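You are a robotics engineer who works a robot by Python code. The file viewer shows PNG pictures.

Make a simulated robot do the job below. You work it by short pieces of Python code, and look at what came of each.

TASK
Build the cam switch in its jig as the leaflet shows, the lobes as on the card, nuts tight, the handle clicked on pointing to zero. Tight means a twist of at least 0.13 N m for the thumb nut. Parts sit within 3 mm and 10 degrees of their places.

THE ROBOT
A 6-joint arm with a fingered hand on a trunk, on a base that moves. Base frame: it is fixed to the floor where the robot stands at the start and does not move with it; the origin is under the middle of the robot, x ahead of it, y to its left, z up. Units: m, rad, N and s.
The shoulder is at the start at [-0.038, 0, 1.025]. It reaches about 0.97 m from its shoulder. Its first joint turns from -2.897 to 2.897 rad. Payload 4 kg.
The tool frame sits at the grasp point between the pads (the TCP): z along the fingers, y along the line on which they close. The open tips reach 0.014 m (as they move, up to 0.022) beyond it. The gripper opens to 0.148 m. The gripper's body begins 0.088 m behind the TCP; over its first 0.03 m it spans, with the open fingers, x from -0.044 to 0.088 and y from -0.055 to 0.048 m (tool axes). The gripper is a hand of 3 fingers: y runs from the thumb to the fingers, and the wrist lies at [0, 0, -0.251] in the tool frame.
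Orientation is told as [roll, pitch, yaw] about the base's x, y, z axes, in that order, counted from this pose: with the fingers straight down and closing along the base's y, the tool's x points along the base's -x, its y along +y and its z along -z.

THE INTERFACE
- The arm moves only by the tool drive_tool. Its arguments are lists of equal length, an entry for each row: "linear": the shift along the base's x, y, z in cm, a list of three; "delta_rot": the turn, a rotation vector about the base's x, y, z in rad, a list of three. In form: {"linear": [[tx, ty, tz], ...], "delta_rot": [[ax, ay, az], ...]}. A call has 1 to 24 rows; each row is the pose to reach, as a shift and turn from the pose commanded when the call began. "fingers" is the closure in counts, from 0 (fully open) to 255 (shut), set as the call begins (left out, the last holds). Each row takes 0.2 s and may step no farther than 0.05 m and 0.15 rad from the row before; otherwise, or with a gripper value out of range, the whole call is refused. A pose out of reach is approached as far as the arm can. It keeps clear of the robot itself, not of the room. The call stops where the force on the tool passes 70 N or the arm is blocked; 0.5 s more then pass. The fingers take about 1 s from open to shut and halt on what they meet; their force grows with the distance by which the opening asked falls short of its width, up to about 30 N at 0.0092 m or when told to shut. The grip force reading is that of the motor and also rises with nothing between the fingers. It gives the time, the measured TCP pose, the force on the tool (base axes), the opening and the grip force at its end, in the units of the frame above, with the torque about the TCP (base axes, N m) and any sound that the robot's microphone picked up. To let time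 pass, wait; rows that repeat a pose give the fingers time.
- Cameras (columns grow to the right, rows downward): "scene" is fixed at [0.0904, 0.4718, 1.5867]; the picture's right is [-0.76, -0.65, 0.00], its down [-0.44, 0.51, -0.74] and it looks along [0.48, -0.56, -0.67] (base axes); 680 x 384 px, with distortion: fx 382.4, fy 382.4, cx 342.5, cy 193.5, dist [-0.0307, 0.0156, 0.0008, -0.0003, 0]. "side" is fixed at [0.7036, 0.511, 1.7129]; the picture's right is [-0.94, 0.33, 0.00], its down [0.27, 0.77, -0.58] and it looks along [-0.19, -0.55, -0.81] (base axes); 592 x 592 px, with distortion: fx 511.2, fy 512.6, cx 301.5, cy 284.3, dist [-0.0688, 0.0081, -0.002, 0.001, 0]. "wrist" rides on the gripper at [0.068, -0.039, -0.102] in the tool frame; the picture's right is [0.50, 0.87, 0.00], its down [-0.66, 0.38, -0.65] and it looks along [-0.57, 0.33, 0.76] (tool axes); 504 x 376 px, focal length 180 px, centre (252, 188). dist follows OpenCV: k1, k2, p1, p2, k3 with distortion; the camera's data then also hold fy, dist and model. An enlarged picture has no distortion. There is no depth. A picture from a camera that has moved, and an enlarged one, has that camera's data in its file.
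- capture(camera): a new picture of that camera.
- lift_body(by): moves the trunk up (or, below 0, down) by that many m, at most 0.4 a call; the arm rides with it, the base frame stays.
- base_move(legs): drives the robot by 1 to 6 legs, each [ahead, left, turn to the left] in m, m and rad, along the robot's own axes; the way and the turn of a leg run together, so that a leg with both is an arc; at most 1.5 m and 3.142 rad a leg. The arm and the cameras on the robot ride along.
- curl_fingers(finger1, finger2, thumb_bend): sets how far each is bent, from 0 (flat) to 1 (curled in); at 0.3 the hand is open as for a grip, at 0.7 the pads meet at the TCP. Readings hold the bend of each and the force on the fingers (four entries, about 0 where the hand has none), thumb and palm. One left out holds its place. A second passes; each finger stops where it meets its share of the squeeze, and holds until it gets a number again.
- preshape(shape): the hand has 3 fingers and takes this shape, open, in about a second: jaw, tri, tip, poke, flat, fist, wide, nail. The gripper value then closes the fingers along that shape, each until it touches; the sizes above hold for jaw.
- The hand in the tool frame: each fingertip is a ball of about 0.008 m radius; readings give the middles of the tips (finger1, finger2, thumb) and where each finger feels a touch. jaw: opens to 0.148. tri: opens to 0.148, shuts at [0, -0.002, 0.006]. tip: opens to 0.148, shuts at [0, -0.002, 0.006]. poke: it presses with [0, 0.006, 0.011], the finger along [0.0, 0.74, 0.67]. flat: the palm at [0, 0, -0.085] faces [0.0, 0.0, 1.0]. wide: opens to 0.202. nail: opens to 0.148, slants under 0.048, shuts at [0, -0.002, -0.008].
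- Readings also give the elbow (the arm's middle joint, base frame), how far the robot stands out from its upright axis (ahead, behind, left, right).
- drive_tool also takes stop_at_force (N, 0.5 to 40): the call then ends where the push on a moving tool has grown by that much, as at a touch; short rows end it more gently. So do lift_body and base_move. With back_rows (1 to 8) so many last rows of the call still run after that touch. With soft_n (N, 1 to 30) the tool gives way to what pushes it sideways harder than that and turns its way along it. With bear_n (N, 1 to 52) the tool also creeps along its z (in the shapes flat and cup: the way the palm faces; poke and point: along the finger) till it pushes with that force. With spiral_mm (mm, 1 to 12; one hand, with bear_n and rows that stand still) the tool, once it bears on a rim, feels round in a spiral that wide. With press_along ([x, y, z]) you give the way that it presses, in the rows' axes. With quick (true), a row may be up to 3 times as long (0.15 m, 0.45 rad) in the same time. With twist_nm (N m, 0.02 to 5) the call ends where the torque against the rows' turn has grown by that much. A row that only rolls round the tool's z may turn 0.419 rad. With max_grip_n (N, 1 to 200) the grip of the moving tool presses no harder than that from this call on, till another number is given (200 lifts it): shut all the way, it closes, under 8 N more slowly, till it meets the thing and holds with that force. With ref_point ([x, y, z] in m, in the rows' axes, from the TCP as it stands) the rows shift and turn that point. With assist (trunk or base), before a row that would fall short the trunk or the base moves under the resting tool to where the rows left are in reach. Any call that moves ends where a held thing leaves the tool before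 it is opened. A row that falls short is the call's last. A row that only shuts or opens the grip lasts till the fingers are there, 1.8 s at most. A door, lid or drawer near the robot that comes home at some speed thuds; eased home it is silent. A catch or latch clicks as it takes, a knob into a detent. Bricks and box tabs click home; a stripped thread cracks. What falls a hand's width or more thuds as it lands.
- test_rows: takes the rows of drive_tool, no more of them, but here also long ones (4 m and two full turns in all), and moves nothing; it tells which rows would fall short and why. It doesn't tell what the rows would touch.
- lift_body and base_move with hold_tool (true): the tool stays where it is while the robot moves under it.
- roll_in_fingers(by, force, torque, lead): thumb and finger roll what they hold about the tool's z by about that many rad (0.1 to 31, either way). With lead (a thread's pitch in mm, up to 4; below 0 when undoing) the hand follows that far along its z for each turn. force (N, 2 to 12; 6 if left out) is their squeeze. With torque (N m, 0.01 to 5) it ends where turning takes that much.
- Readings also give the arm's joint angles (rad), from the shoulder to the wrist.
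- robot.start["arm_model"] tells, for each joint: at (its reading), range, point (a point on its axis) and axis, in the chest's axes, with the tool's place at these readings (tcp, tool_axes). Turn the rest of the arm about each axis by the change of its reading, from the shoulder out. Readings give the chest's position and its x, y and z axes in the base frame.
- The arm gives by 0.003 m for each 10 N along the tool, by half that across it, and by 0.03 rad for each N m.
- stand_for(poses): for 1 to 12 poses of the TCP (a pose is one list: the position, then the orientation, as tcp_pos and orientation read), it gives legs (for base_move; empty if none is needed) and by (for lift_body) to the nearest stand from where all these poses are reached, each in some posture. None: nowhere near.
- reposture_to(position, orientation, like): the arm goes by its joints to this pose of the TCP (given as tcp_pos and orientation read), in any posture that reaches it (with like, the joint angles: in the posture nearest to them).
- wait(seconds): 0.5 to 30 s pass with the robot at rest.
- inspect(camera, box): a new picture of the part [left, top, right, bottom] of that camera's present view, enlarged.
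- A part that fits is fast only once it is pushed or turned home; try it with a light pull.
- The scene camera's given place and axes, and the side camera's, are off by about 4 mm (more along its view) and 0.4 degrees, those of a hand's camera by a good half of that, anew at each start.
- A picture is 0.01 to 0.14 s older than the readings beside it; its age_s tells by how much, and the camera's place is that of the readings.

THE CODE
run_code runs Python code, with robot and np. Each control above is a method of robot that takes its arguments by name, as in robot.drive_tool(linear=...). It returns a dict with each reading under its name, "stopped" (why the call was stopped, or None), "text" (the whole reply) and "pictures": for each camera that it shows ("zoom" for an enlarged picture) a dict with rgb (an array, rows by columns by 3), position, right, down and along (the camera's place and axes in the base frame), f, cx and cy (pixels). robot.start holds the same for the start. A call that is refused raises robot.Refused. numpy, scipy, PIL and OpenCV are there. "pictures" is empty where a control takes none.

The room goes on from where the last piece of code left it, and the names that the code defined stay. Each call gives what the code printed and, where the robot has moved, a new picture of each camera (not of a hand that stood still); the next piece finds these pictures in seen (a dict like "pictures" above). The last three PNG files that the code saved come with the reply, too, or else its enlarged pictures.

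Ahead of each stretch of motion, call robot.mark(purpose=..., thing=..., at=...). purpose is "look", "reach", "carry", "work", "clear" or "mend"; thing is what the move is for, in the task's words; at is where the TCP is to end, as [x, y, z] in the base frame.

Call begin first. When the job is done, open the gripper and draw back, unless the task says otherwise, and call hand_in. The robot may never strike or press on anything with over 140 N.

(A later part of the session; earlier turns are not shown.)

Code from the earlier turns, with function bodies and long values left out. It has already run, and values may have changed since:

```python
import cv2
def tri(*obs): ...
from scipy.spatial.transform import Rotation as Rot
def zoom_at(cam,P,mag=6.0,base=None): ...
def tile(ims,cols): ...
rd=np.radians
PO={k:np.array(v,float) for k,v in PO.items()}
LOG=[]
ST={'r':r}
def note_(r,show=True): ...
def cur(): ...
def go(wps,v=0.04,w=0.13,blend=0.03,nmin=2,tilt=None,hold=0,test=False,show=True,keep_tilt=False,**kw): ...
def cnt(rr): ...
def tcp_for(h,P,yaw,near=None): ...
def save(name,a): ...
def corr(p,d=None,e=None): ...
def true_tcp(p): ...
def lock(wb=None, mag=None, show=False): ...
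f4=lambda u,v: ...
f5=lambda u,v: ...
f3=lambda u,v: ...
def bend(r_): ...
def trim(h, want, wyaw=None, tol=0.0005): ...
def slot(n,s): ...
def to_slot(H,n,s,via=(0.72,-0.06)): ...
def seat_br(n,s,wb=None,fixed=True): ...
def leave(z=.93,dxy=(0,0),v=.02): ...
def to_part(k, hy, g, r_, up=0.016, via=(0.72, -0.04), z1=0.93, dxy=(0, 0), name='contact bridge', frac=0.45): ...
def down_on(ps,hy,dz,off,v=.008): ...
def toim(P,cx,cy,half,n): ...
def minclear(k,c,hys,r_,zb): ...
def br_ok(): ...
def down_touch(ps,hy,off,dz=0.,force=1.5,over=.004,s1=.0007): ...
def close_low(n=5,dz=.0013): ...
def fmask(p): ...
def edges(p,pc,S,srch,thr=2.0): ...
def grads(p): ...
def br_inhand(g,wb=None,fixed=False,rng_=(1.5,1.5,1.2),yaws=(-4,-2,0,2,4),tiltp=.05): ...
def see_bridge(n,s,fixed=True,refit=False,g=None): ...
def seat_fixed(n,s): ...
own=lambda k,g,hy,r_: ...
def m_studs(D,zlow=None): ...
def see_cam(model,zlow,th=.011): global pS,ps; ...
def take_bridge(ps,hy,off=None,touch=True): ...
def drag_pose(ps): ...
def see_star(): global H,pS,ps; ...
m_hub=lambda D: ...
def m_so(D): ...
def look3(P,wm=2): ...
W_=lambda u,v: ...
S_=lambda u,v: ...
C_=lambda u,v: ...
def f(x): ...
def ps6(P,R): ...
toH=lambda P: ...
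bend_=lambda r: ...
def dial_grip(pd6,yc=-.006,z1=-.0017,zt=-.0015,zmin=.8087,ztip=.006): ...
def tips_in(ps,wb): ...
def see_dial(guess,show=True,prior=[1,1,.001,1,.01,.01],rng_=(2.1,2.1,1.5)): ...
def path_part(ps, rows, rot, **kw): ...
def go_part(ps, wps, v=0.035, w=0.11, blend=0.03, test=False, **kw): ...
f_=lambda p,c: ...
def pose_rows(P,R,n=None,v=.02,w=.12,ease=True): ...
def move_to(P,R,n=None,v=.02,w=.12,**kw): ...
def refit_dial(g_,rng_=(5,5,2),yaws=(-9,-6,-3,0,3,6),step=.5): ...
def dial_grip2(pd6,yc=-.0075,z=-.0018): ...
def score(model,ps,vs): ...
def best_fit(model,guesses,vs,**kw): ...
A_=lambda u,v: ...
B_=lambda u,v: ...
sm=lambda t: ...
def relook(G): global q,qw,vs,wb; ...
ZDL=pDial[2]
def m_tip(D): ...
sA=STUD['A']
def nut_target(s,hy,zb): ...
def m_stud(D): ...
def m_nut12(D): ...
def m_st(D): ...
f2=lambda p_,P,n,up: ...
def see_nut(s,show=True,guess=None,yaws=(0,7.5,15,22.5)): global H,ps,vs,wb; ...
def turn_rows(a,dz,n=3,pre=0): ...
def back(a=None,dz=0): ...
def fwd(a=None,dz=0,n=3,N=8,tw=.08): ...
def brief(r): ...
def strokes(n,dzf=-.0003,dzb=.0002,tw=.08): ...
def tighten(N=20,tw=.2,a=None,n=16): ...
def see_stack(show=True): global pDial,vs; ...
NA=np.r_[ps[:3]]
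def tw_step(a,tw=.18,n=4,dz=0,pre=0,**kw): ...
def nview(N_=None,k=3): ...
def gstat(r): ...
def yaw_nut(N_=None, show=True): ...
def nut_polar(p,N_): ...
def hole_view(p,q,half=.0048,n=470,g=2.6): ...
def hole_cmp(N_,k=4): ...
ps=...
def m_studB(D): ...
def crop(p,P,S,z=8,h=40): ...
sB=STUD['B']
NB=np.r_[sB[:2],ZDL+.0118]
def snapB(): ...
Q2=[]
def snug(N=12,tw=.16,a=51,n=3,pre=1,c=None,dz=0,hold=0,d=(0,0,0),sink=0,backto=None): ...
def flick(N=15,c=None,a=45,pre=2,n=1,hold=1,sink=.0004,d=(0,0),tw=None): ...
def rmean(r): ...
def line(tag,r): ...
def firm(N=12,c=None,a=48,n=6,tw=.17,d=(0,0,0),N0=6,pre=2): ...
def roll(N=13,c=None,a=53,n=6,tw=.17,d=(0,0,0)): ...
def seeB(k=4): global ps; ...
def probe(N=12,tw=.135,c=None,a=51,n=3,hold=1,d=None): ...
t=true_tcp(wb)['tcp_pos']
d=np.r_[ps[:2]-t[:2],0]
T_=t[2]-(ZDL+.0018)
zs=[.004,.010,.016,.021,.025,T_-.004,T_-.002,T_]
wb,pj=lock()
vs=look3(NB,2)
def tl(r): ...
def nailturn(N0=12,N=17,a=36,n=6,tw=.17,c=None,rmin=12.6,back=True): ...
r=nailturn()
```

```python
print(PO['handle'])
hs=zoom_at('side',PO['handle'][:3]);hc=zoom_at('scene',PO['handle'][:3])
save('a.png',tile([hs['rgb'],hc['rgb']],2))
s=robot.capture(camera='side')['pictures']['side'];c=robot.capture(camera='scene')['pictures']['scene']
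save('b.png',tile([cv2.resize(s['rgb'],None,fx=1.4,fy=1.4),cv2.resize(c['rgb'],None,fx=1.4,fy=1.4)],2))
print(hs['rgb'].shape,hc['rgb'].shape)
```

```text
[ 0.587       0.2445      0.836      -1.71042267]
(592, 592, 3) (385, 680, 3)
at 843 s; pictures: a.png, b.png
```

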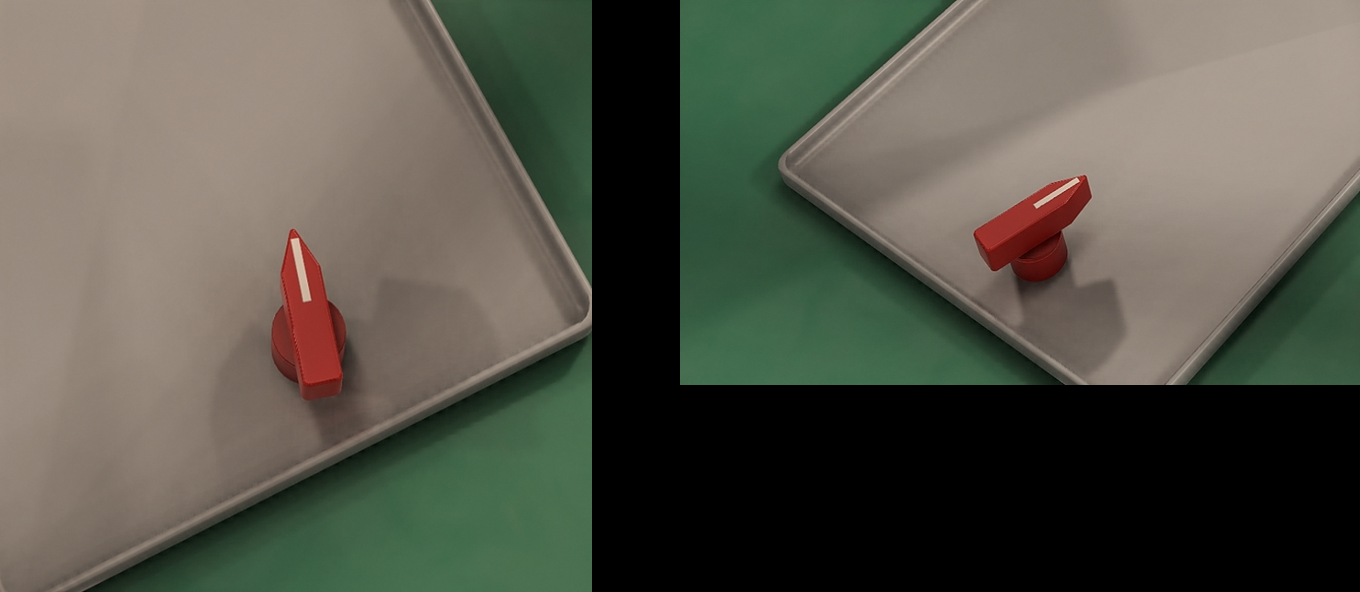

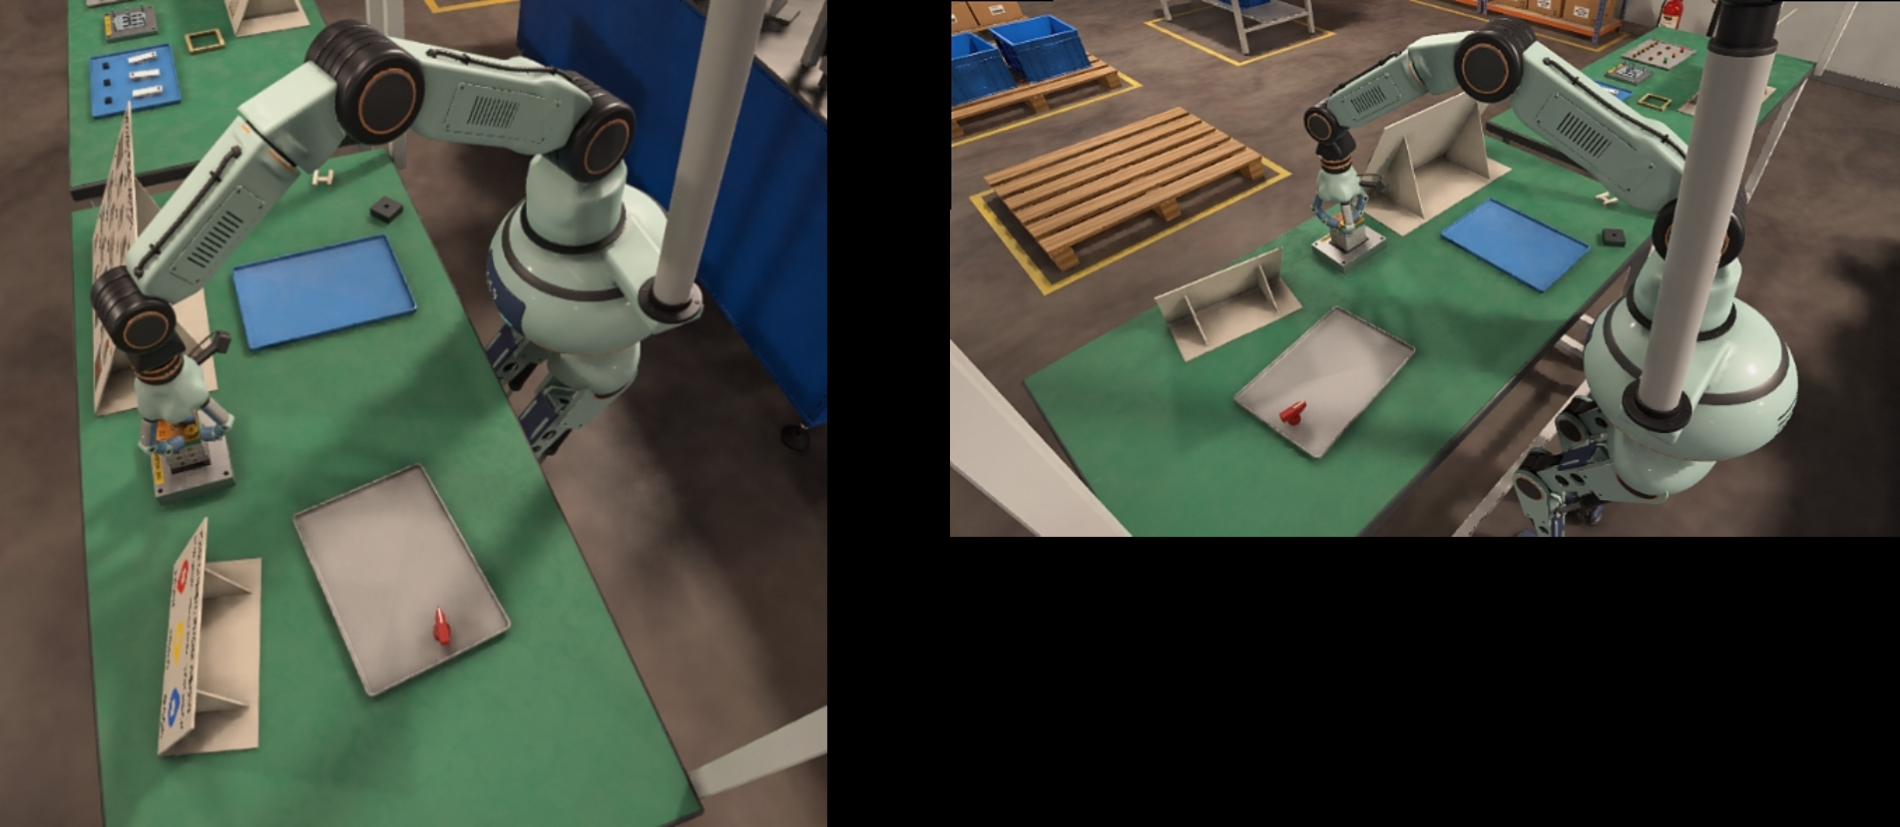

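```python
for r in LOG[-260:]:
    if abs(r['moment'][2])>0.085:
        p=np.array(r['tcp_pos']);w='A' if np.hypot(*(p[:2]-[.867,-.1406]))<.01 else 'B'
        print(w,r['clock'],r.get('shape'),'z %.4f'%p[2],'yaw %.0f'%np.degrees(r['orientation'][2]),'F',r['contact_force'],'M',r['moment'],'ff',r['finger forces'],(r['stopped'] or '')[:70])
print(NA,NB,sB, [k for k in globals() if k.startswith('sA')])
```

```text
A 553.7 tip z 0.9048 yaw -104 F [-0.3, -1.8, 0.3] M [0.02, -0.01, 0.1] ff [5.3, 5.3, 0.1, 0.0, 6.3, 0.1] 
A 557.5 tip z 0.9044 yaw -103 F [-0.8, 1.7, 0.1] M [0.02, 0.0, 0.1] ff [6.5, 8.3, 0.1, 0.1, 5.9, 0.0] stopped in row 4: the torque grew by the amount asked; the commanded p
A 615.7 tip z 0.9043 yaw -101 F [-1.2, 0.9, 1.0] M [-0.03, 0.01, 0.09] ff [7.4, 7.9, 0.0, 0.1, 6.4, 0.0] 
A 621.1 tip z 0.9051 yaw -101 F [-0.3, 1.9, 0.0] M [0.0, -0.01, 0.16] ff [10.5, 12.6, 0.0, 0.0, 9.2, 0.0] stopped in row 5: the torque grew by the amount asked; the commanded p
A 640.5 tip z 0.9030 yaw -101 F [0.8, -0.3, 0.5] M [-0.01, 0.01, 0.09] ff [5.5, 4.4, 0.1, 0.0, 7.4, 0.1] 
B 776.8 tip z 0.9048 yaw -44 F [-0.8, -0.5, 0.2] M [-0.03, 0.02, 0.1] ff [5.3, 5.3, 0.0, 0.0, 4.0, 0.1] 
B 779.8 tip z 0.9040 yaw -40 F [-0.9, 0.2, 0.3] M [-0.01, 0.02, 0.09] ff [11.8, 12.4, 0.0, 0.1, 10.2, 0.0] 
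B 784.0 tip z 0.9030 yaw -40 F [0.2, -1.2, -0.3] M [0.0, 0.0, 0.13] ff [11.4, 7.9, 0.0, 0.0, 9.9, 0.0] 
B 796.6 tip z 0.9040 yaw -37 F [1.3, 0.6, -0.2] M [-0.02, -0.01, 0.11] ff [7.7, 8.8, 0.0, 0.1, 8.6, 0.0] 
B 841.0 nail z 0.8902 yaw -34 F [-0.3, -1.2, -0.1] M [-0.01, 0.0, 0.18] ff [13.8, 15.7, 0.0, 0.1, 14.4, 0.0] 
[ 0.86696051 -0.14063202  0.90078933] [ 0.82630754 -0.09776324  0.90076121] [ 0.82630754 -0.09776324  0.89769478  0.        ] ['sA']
at 843 s; pictures: none, as the robot has not moved
```

```python
def pr(r):
    p=np.array(r['tcp_pos']);w='A' if np.hypot(*(p[:2]-[.867,-.1406]))<.01 else 'B'
    print(w,r['clock'],r.get('shape'),'z %.4f'%p[2],'yaw %.0f'%np.degrees(r['orientation'][2]),'F',r['contact_force'],'Mz',r['moment'][2],'ff',[r['finger forces'][i] for i in (0,1,4)],'r %.1f'%rmean(r),(r['stopped'] or '')[:40])
for r in LOG[-22:]: pr(r)
print('----')
for r in LOG:
    if 610<r['clock']<650: pr(r)
print([(np.degrees(q[3])%30).round(1) for q in Q2],[((q[2]-ZDL)*1e3).round(2) for q in Q2])
```

```text
B 803.0 tip z 0.9037 yaw 11 F [-0.3, -0.1, 0.2] Mz 0.03 ff [0.1, 0.0, 0.1] r 21.1 
B 804.3 tip z 0.9029 yaw -40 F [0.2, -3.4, 16.3] Mz 0.06 ff [0.0, 0.1, 0.0] r 10.8 
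B 805.8 tip z 0.9047 yaw 11 F [0.0, -0.3, 0.2] Mz 0.03 ff [0.1, 0.0, 0.0] r 20.6 
B 807.7 tip z 0.9033 yaw -37 F [-2.2, -1.1, 0.2] Mz 0.06 ff [3.8, 1.8, 1.6] r 10.7 
B 809.7 tip z 0.9031 yaw 11 F [-0.4, -0.3, 0.6] Mz -0.02 ff [0.0, 0.0, 0.1] r 20.8 
B 810.7 tip z 0.9030 yaw 10 F [0.2, -0.9, 0.6] Mz 0.01 ff [3.7, 3.8, 3.6] r 12.6 
B 811.8 tip z 0.9035 yaw 10 F [0.4, 0.1, 0.2] Mz 0.01 ff [0.0, 0.0, 0.0] r 20.9 
B 813.4 tip z 0.9031 yaw -42 F [-0.3, -0.3, -0.4] Mz 0.06 ff [10.1, 6.2, 8.8] r 12.1 
B 815.3 tip z 0.9035 yaw 11 F [0.2, -0.1, 1.2] Mz 0.0 ff [0.1, 0.0, 0.1] r 21.0 
B 817.4 tip z 0.9030 yaw -40 F [-1.0, 1.1, 0.1] Mz 0.05 ff [6.2, 6.0, 5.4] r 12.3 
B 819.3 tip z 0.9039 yaw 11 F [-0.1, -0.5, -0.1] Mz -0.01 ff [0.0, 0.1, 0.0] r 20.8 
B 824.9 tip z 0.9171 yaw 11 F [-0.5, 0.1, 0.1] Mz 0.01 ff [0.0, 0.0, 0.1] r 20.8 
B 826.3 tip z 0.9167 yaw 11 F [1.1, 0.3, 0.8] Mz -0.02 ff [0.0, 0.0, 0.1] r 11.2 
B 828.0 tip z 0.9152 yaw 11 F [-3.3, 1.7, 14.2] Mz 0.0 ff [14.5, 0.0, 0.0] r 10.6 
B 829.5 tip z 0.9144 yaw 11 F [-6.2, 1.6, 24.5] Mz 0.01 ff [24.5, 0.0, 0.1] r 10.6 
B 830.8 tip z 0.9267 yaw 2 F [0.0, 0.4, -0.4] Mz -0.01 ff [0.0, 0.0, 0.0] r 11.7 
B 831.7 nail z 0.9265 yaw 2 F [0.1, 0.2, 0.6] Mz -0.02 ff [0.1, 0.0, 0.0] r 78.7 
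B 835.2 nail z 0.9236 yaw 2 F [-0.1, 0.3, 0.1] Mz 0.0 ff [0.0, 0.0, 0.1] r 20.6 
B 837.3 nail z 0.8894 yaw 2 F [0.0, 1.3, -0.3] Mz 0.02 ff [0.0, 0.0, 0.0] r 20.6 
B 839.1 nail z 0.8897 yaw 2 F [-0.5, -0.2, -0.3] Mz -0.01 ff [6.2, 5.4, 5.6] r 14.2 
B 841.0 nail z 0.8902 yaw -34 F [-0.3, -1.2, -0.1] Mz 0.18 ff [13.8, 15.7, 14.4] r 13.6 
B 843.3 nail z 0.8897 yaw 2 F [-0.2, 0.0, -0.5] Mz 0.0 ff [0.0, 0.0, 0.1] r 21.3 
----
A 612.9 tip z 0.9051 yaw -50 F [-0.4, -1.2, 0.3] Mz -0.02 ff [0.1, 0.0, 0.0] r 21.8 
A 615.7 tip z 0.9043 yaw -101 F [-1.2, 0.9, 1.0] Mz 0.09 ff [7.4, 7.9, 6.4] r 10.9 
A 617.7 tip z 0.9047 yaw -50 F [0.3, 0.2, 0.4] Mz -0.01 ff [0.2, 0.0, 0.1] r 21.3 
A 621.1 tip z 0.9051 yaw -101 F [-0.3, 1.9, 0.0] Mz 0.16 ff [10.5, 12.6, 9.2] r 11.6 stopped in row 5: the torque grew by the
A 623.7 tip z 0.9048 yaw -50 F [0.2, 0.2, 1.2] Mz 0.03 ff [0.1, 0.1, 0.0] r 20.8 
A 629.7 tip z 0.9035 yaw -101 F [3.4, -1.0, 1.3] Mz 0.06 ff [4.1, 5.3, 7.0] r 11.0 
A 631.7 tip z 0.9050 yaw -50 F [-0.3, 0.7, 2.3] Mz 0.0 ff [0.1, 0.0, 0.0] r 21.1 
A 640.5 tip z 0.9030 yaw -101 F [0.8, -0.3, 0.5] Mz 0.09 ff [5.5, 4.4, 7.4] r 10.6 
A 642.4 tip z 0.9034 yaw -51 F [-0.3, -0.7, 0.1] Mz -0.03 ff [0.4, 0.0, 0.1] r 20.6 
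[np.float64(10.8), np.float64(14.8), np.float64(2.5), np.float64(2.5), np.float64(21.9), np.float64(6.1), np.float64(1.0), np.float64(22.7), np.float64(22.3), np.float64(21.4), np.float64(26.2), np.float64(13.9), np.float64(9.5), np.float64(18.6), np.float64(16.2), np.float64(13.3), np.float64(21.0), np.float64(21.0), np.float64(24.5), np.float64(23.4), np.float64(22.2), np.float64(16.1), np.float64(20.6), np.float64(10.6), np.float64(14.7), np.float64(13.6), np.float64(14.3)] [np.float64(12.15), np.float64(13.09), np.float64(13.06), np.float64(13.11), np.float64(12.39), np.float64(13.09), np.float64(12.19), np.float64(11.92), np.float64(13.3), np.float64(13.17), np.float64(13.84), np.float64(13.07), np.float64(12.4), np.float64(13.64), np.float64(13.33), np.float64(12.6), np.float64(12.55), np.float64(12.64), np.float64(11.84), np.float64(12.22), np.float64(12.5), np.float64(12.59), np.float64(12.05), np.float64(11.49), np.float64(12.04), np.float64(11.52), np.float64(11.78)]
at 843 s; pictures: none, as the robot has not moved
```

```python
robot.mark(purpose='work',thing='thumb nut 2: last twist to the torque',at=[float(sB[0]),float(sB[1]),0.8907])
r=nailturn(N0=12,N=19,a=36,n=6,tw=.16,back=False)
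seeB()
```

```text
grip t 844.6 F [0.6, -1.2, 0.0] Mz 0.04 w 0.0136 gf 8.9 ff [5.8, 4.5, 6.9] r 14.5 z -9.0 yaw 1.8 
     touch r,z [(9.1, -9.6), (8.5, -8.7), (7.7, -8.6)] M [0.0, 0.03, 0.04]
turn t 846.8 F [0.3, -0.1, -0.7] Mz 0.23 w 0.0127 gf 18.8 ff [15.3, 19.0, 18.4] r 13.5 z -9.3 yaw -34.0 stopped in row 7: the torque grew by the amount asked; the commanded pose is now the measured one
     touch r,z [(8.6, -10.1), (9.2, -10.4), (8.3, -9.2)] M [0.03, 0.05, 0.23]
t 847.8 z 0.8901 yaw -34.4 F [-1.0, 0.0, 0.6] M [0.03, 0.03, 0.0] ff [0.0, 0.0, 0.0, 0.0, 0.0, 0.0] 
lock [ 1.19 -0.16 -1.42  0.04 -0.08 -0.19] n 101 / 144
score 124 in hand [-0.09 -0.7  11.21] nut top - stud tip [-0.31  0.67  3.36] top over dial 12.09 yaw mod 30 16.7 tilt [1.3 0.9]
at 848 s; pictures: scene, wrist, side, a.png
```

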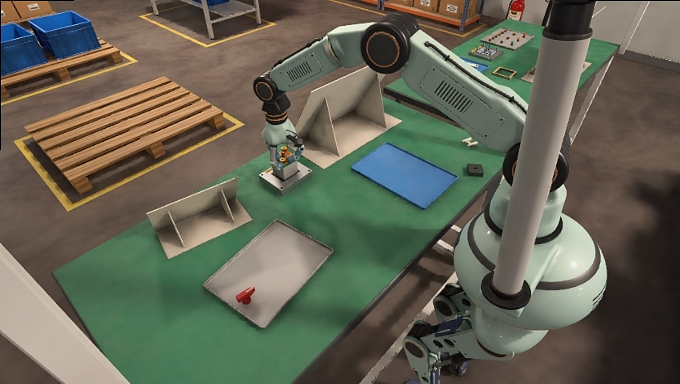

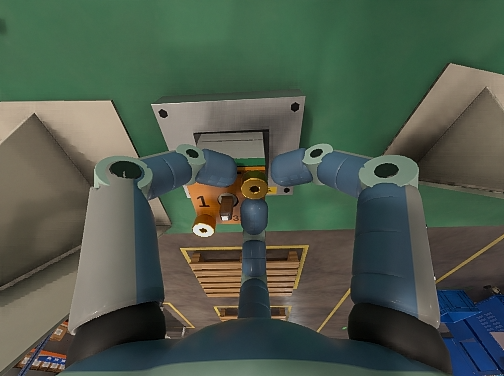

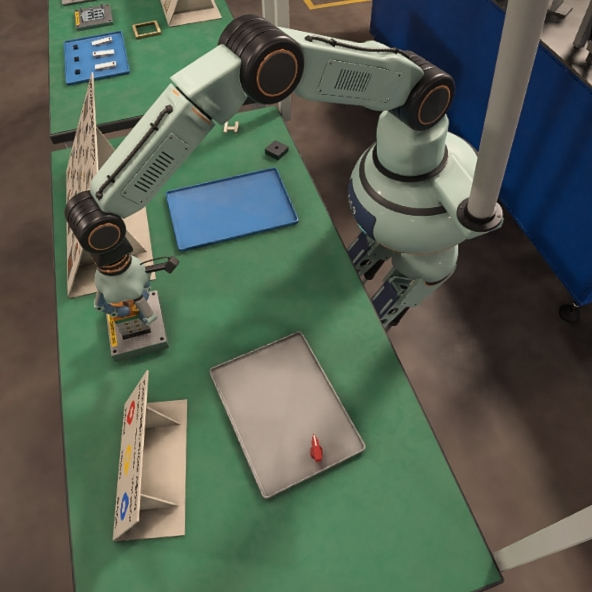

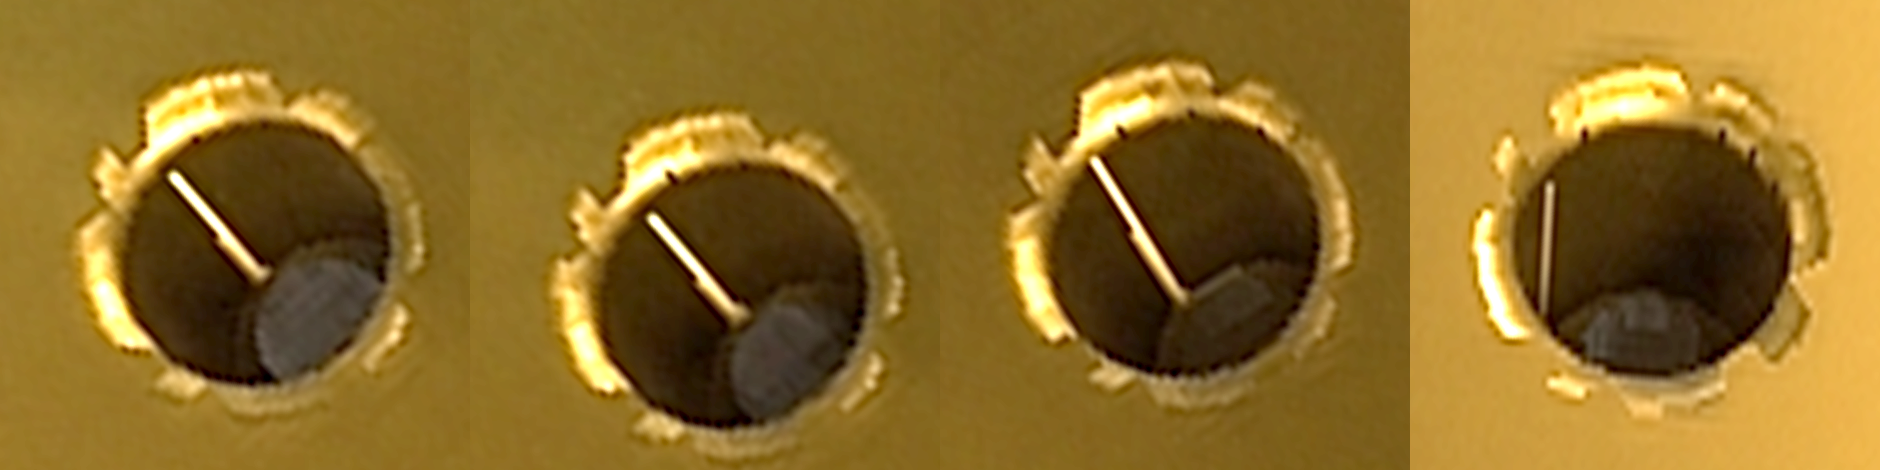

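```python
p,o=cur();print(p,np.degrees(o))
robot.mark(purpose='reach',thing='thumb nut 1, for the final twist',at=[float(NA[0]),float(NA[1]),0.8907])
r=go([[p[0],p[1],0.928,o[2]],[NA[0],NA[1],0.928,rd(-58.6)],[NA[0],NA[1],0.921,rd(-58.6)]],v=.018,blend=.008,hold=1)
ps=see_nut(sA,guess=np.r_[NA[:2],ZDL+.012,0,0,0],yaws=(0,5,10,15,20,25))
print(cur())
```

```text
[ 0.82644379 -0.09664472  0.88983637] [ -0.40759314  -0.12528    -34.38376225]
t 849.8 tcp [0.8663, -0.1408, 0.9201] rpy [  0.11  -0.11 -58.44] F [0.0, 0.4, 0.2] M [0.02, 0.0, 0.02] w 0.026 gf 0.0 ff [0.1, 0.0, 0.1, 0.1, 0.0, 0.1] 
  tips [[0.0174, 0.0104, -0.0077], [-0.0176, 0.0098, -0.0082], [0.0001, -0.0212, -0.008]] q [-0.173, 0.913, 0.0, 0.953, -0.026, 1.141, -0.363] STOP: None
  >> joints allow a turn about the tool's z of: [3.316, -2.618]
lock [-0.22  0.02 -0.28  0.02  0.18 -0.05] n 110 / 144
score 122 in hand [ -0.27  -0.32 -20.25] nut top - stud tip [-0.36  0.04  3.28] top over dial 12.01 yaw mod 30 4.7 tilt [-1.3 -1.6]
(array([ 0.86677279, -0.14078668,  0.92121817]), array([ 0.00211805, -0.00325468, -1.02250767]))
at 850 s; pictures: scene, wrist, side, a.png
```

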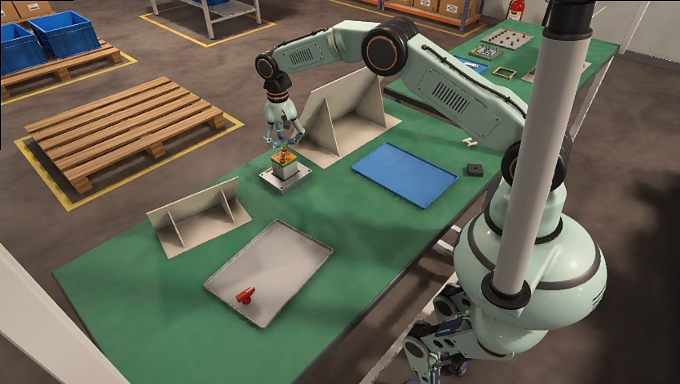

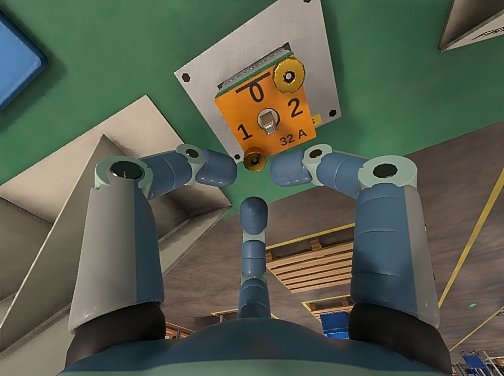

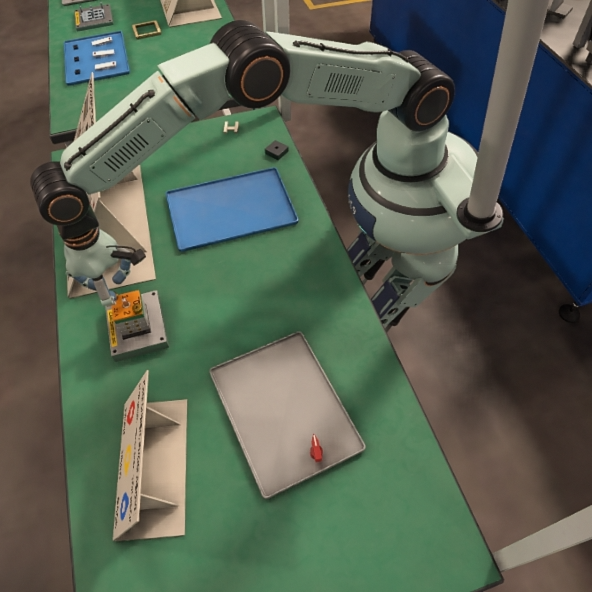

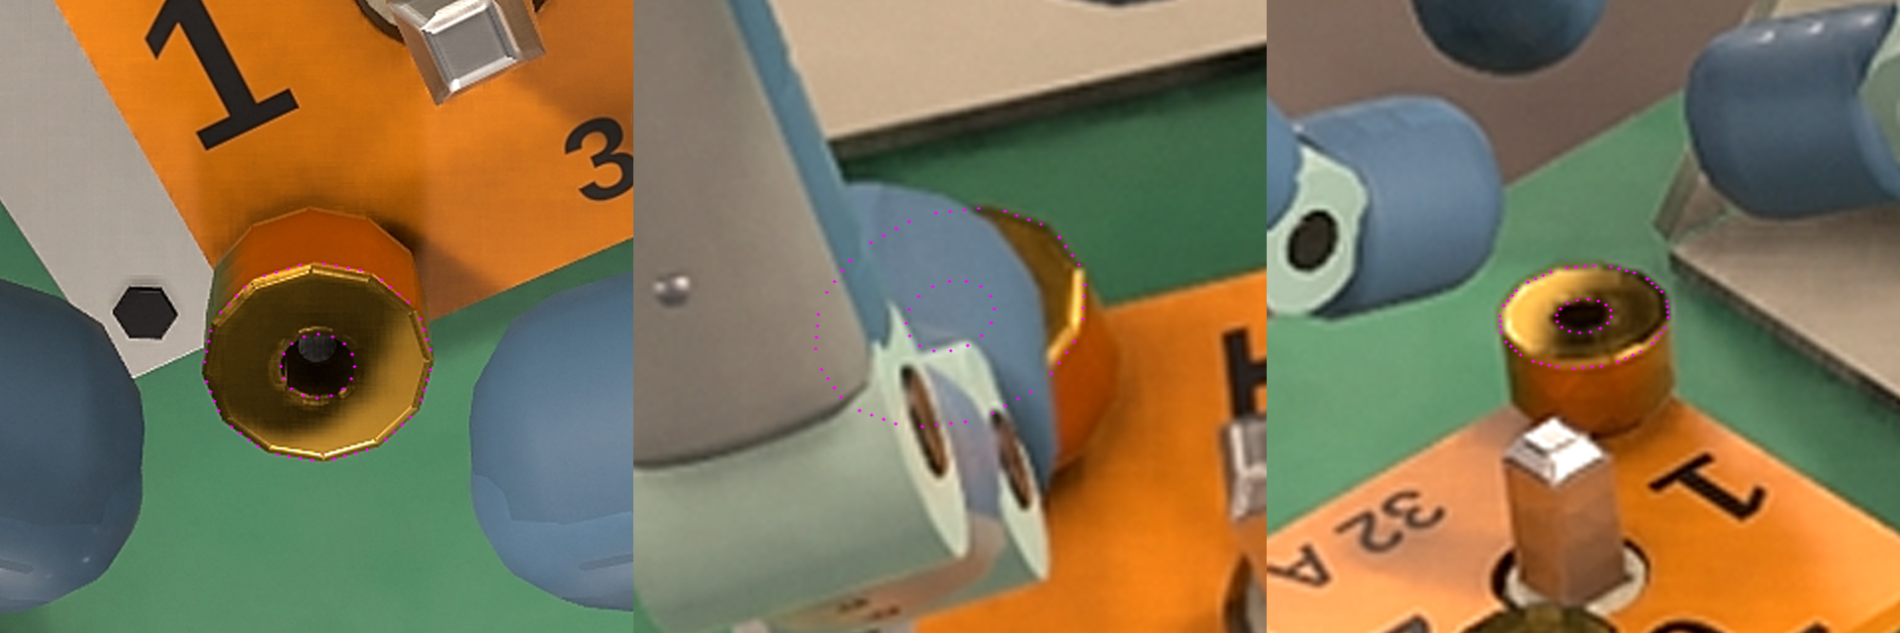

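```python
qA=ps.copy();NV1=[vs[0]];p,o=cur()
t=tcp_for((np.array([0,-.0005,0]),Rot.identity()),ps[:3],0,near=o[2]) if False else None
Rt=Rot.from_euler('xyz',o);tgt=ps[:3]-Rot.from_euler('z',o[2]).apply([0,-.0005,0]);tgt[2]=ZDL+.0018
d=tgt-p;print(d*1e3)
n=8;u=np.array([.14,.3,.46,.62,.76,.87,.95,1.]);w_=np.minimum(1,np.arange(1,9)/3)
rot=(Rot.from_euler('z',o[2])*Rt.inv()).as_rotvec()
r=note_(robot.drive_tool(linear=[[d[0]*100*a,d[1]*100*a,d[2]*100*b] for a,b in zip(w_,u)],delta_rot=[(rot*a).tolist() for a in w_],stop_at_force=3))
ps=see_nut(sA,guess=np.r_[NA[:2],ZDL+.012,0,0,0],yaws=(0,5,10,15,20,25));print(cur());qA=ps.copy();NV1=[vs[0]]
```

```text
[  0.08425036   0.29549075 -30.45695954]
t 851.8 tcp [0.8664, -0.141, 0.889] rpy [  0.11  -0.11 -58.44] F [-0.2, -0.1, 0.6] M [0.03, -0.01, 0.0] w 0.026 gf 0.0 ff [0.0, 0.0, 0.1, 0.0, 0.0, 0.1] 
  tips [[0.0174, 0.0104, -0.0077], [-0.0176, 0.0098, -0.0082], [0.0001, -0.0212, -0.008]] q [-0.173, 0.955, 0.0, 0.965, -0.028, 1.089, -0.363] STOP: None
  >> joints allow a turn about the tool's z of: [3.316, -2.618]
lock [ 0.7  -0.44  0.81 -0.05  0.22  1.05] n 93 / 144
score 123 in hand [-0.1  -0.43 10.94] nut top - stud tip [-0.23 -0.12  3.21] top over dial 11.94 yaw mod 30 7.1 tilt [-1.1 -1.7]
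(array([ 0.8670211 , -0.14078421,  0.8899683 ]), array([ 0.00240809, -0.0024972 , -1.02134955]))
at 852 s; pictures: scene, wrist, side, a.png
```

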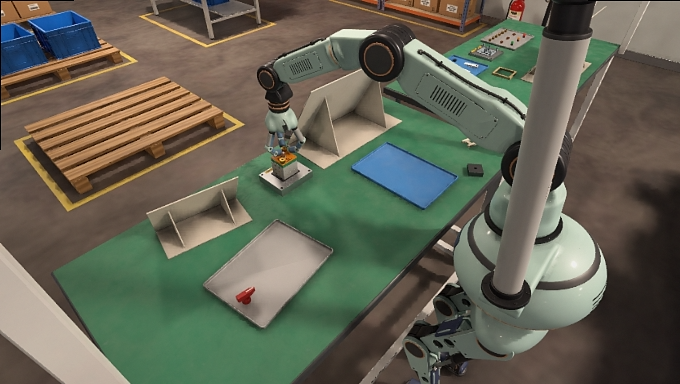

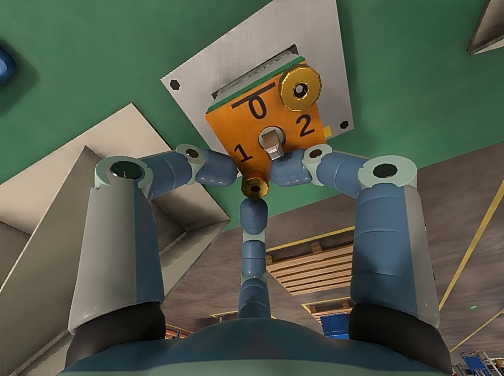

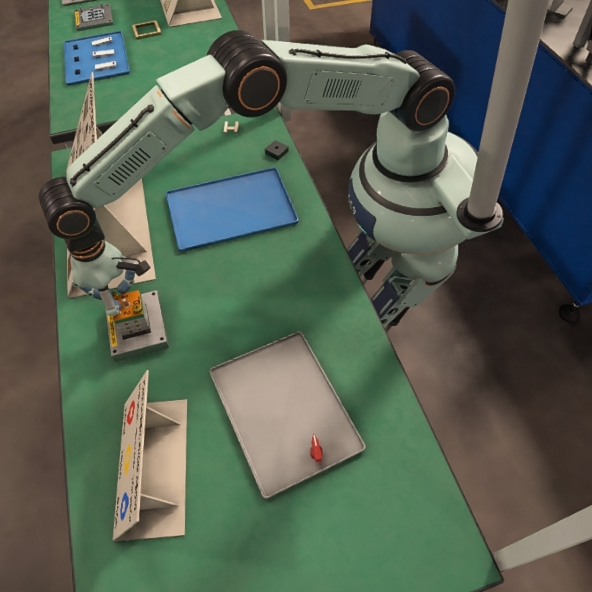

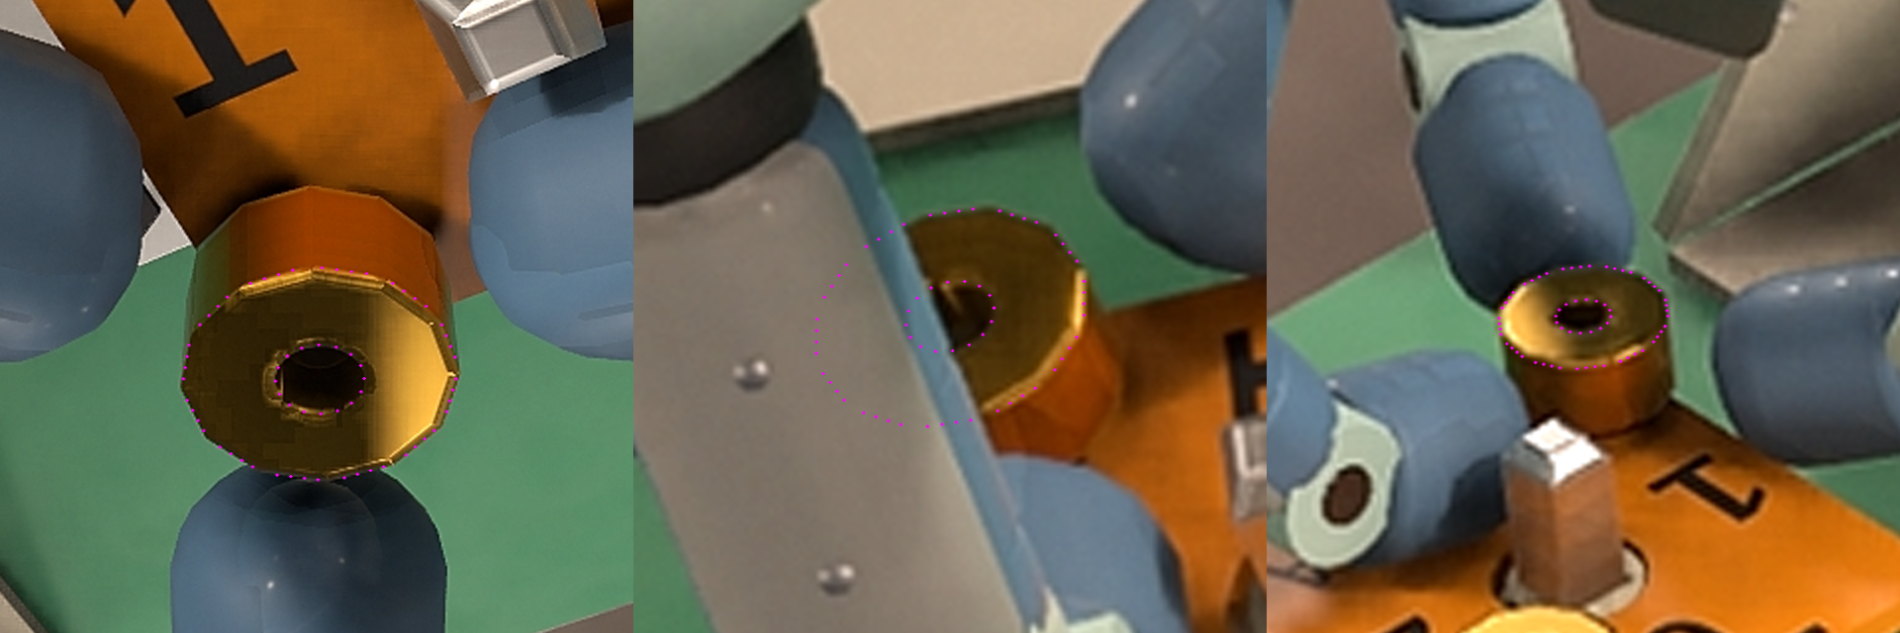

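```python
robot.mark(purpose='work',thing='thumb nut 1: last twist to the torque',at=[float(NA[0]),float(NA[1]),0.8900])
r=nailturn(N0=12,N=19,a=36,n=6,tw=.16,back=False)
ps=see_nut(sA,guess=np.r_[NA[:2],ZDL+.012,0,0,0],yaws=(0,5,10,15,20,25));NV1.append(vs[0])
save('b.png',tile([hole_view(NV1[0],qA,g=2.0),hole_view(NV1[1],ps,g=2.0)],2))
```

```text
grip t 853.2 F [2.4, 1.4, -0.3] Mz 0.0 w 0.0136 gf 8.4 ff [6.8, 6.8, 5.9] r 14.1 z -8.5 yaw -58.4 
     touch r,z [(9.1, -9.5), (7.8, -8.7), (9.5, -8.9)] M [0.02, 0.0, 0.0]
turn t 855.3 F [0.5, -1.3, 0.8] Mz 0.15 w 0.0129 gf 19.5 ff [20.5, 13.2, 16.5] r 13.5 z -9.9 yaw -90.2 stopped in row 7: the torque grew by the amount asked; the commanded pose is now the measured one
     touch r,z [(11.7, -9.1), (5.5, -9.3), (9.0, -9.9)] M [0.02, -0.02, 0.15]
t 856.5 z 0.8893 yaw -90.6 F [0.2, 0.5, 0.0] M [-0.01, -0.03, 0.0] ff [0.1, 0.0, 0.0, 0.0, 0.0, 0.0] 
lock [ 0.75 -0.62 -0.65  0.02 -0.02 -0.07] n 78 / 144
score 152 in hand [-0.79 -1.1  11.03] nut top - stud tip [0.28 0.68 3.44] top over dial 12.17 yaw mod 30 6.1 tilt [-1.   0.3]
at 857 s; pictures: scene, wrist, side, a.png, b.png
```

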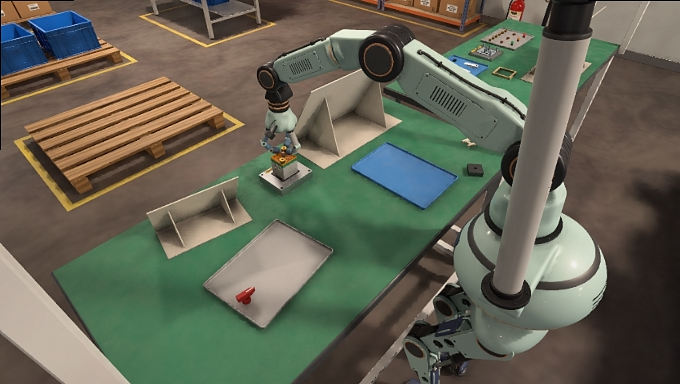

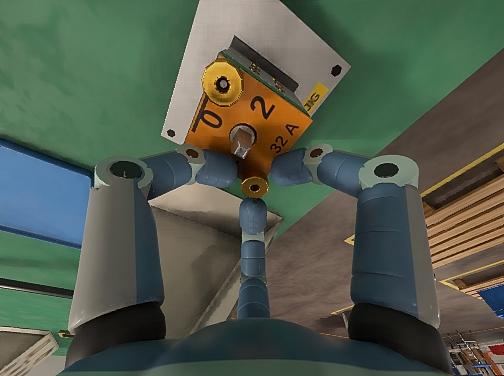

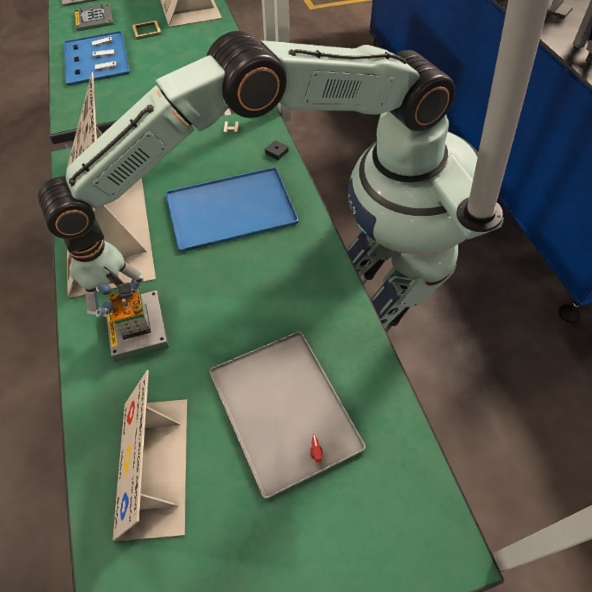

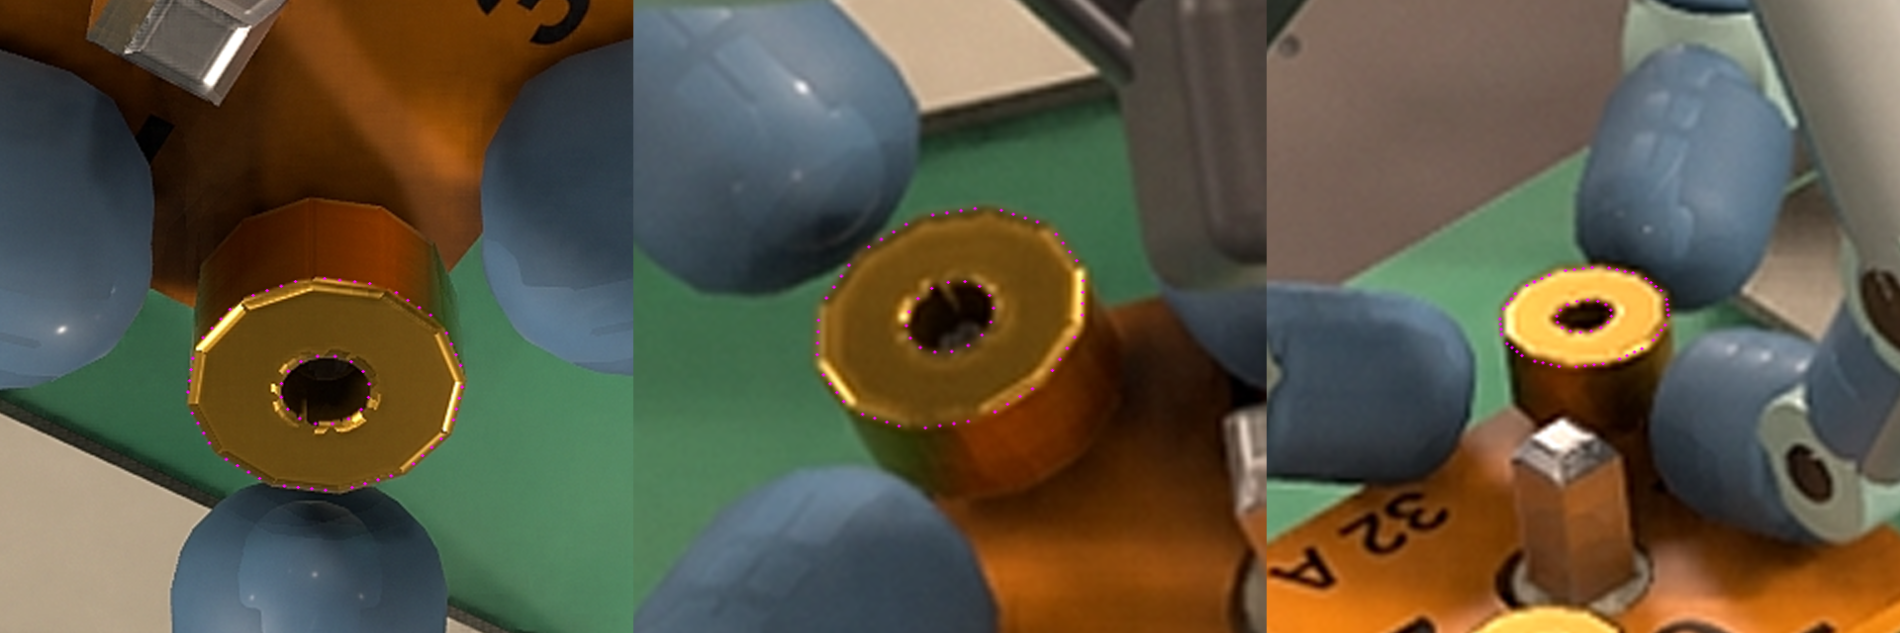

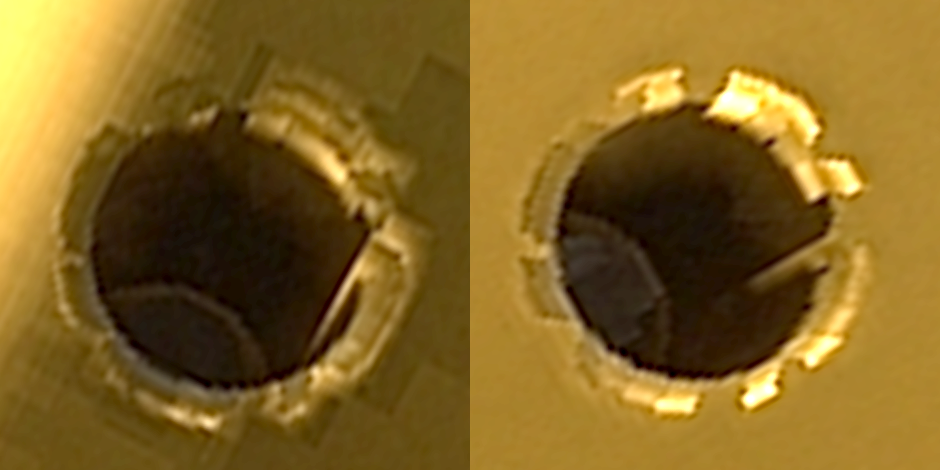

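```python
hs=zoom_at('side',PO['handle'][:3]-[0,0,.012]);hc=zoom_at('scene',PO['handle'][:3]-[0,0,.012])
def cr(p,x0,y0,w,h,s,g=1.5):
    im=np.clip(cv2.resize(p['rgb'][y0:y0+h,x0:x0+w],None,fx=s,fy=s,interpolation=cv2.INTER_CUBIC)*g,0,255).astype(np.uint8)
    for x in range((x0//20+1)*20,x0+w,20): cv2.line(im,(int((x-x0)*s),0),(int((x-x0)*s),8),(255,255,0),1);cv2.putText(im,str(x),(int((x-x0)*s)-12,20),0,.4,(255,255,0),1)
    for y in range((y0//20+1)*20,y0+h,20): cv2.line(im,(0,int((y-y0)*s)),(8,int((y-y0)*s)),(255,255,0),1);cv2.putText(im,str(y),(10,int((y-y0)*s)+4),0,.4,(255,255,0),1)
    return im
save('a.png',tile([cr(hs,230,190,140,210,4.5),cr(hc,260,120,170,150,6.3)],2))
```

```text
at 857 s; pictures: a.png
```

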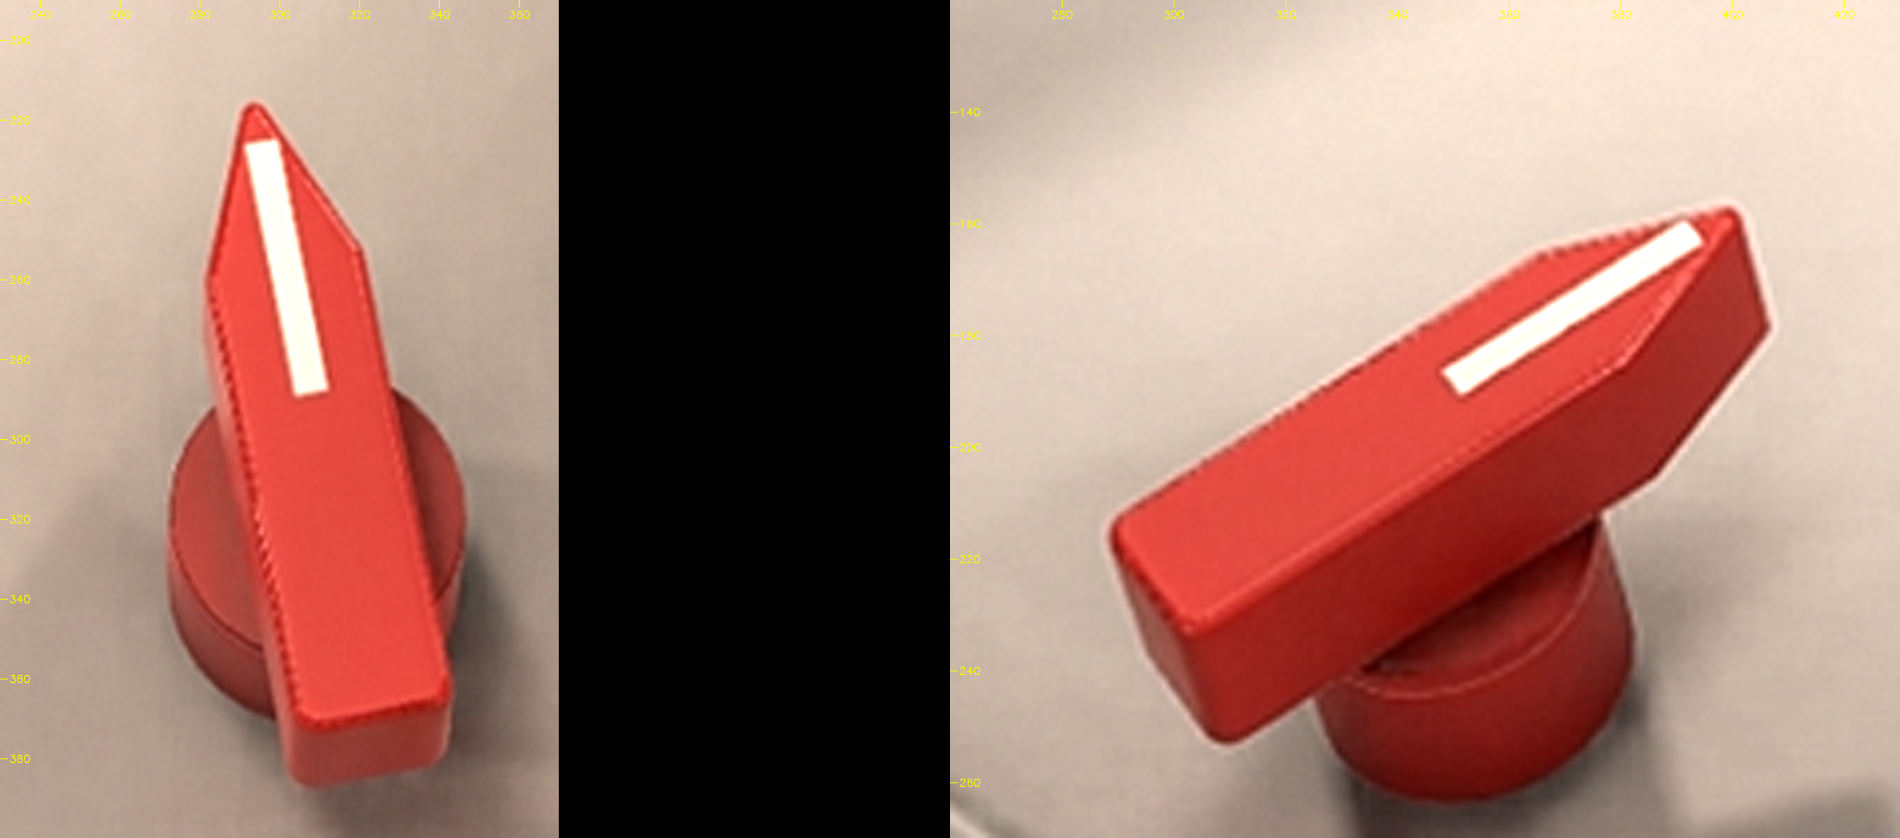

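```python
A_=corr(hs);B_=corr(hc)
pairs=[((291.4,226.3),(391.5,159.4)),((299.4,224.8),(394.9,163.5)),((303.9,289.4),(347.9,186.6)),((312.4,287.7),(351.4,191.0)),((293.5,215.6),(400,157.3)),((282.1,260),(366,165.5)),((320.9,251.9),(381.5,184.5)),((303,373.5),(288,215)),((343,365),(303.5,234))]
Ps=[]
for a,b in pairs:
    X,e=tri((A_,*a),(B_,*b));Ps.append(X);print((X*1e3).round(1),np.round(np.array(e)*1e3,2))
Ps=np.array(Ps);ax=Ps[:2].mean(0)-Ps[2:4].mean(0);print(np.degrees(np.arctan2(ax[1],ax[0])),np.linalg.norm(ax))
```

```text
[584.6 225.5 835.3] [0.01 0.01]
[582.2 225.8 835.2] [0.02 0.02]
[587.6 244.3 835.3] [0.01 0.01]
[585.1 244.7 835.3] [0.01 0.01]
[582.9 222.7 835.3] [0.01 0.01]
[590.5 233.6 834.3] [0.16 0.16]
[578.9 235.2 834.8] [0.16 0.16]
[596.1 266.6 833.5] [0.06 0.06]
[584.4 268.2 834.2] [0.09 0.09]
-98.90652644423848 0.019092023386578623
at 857 s; pictures: none, as the robot has not moved
```

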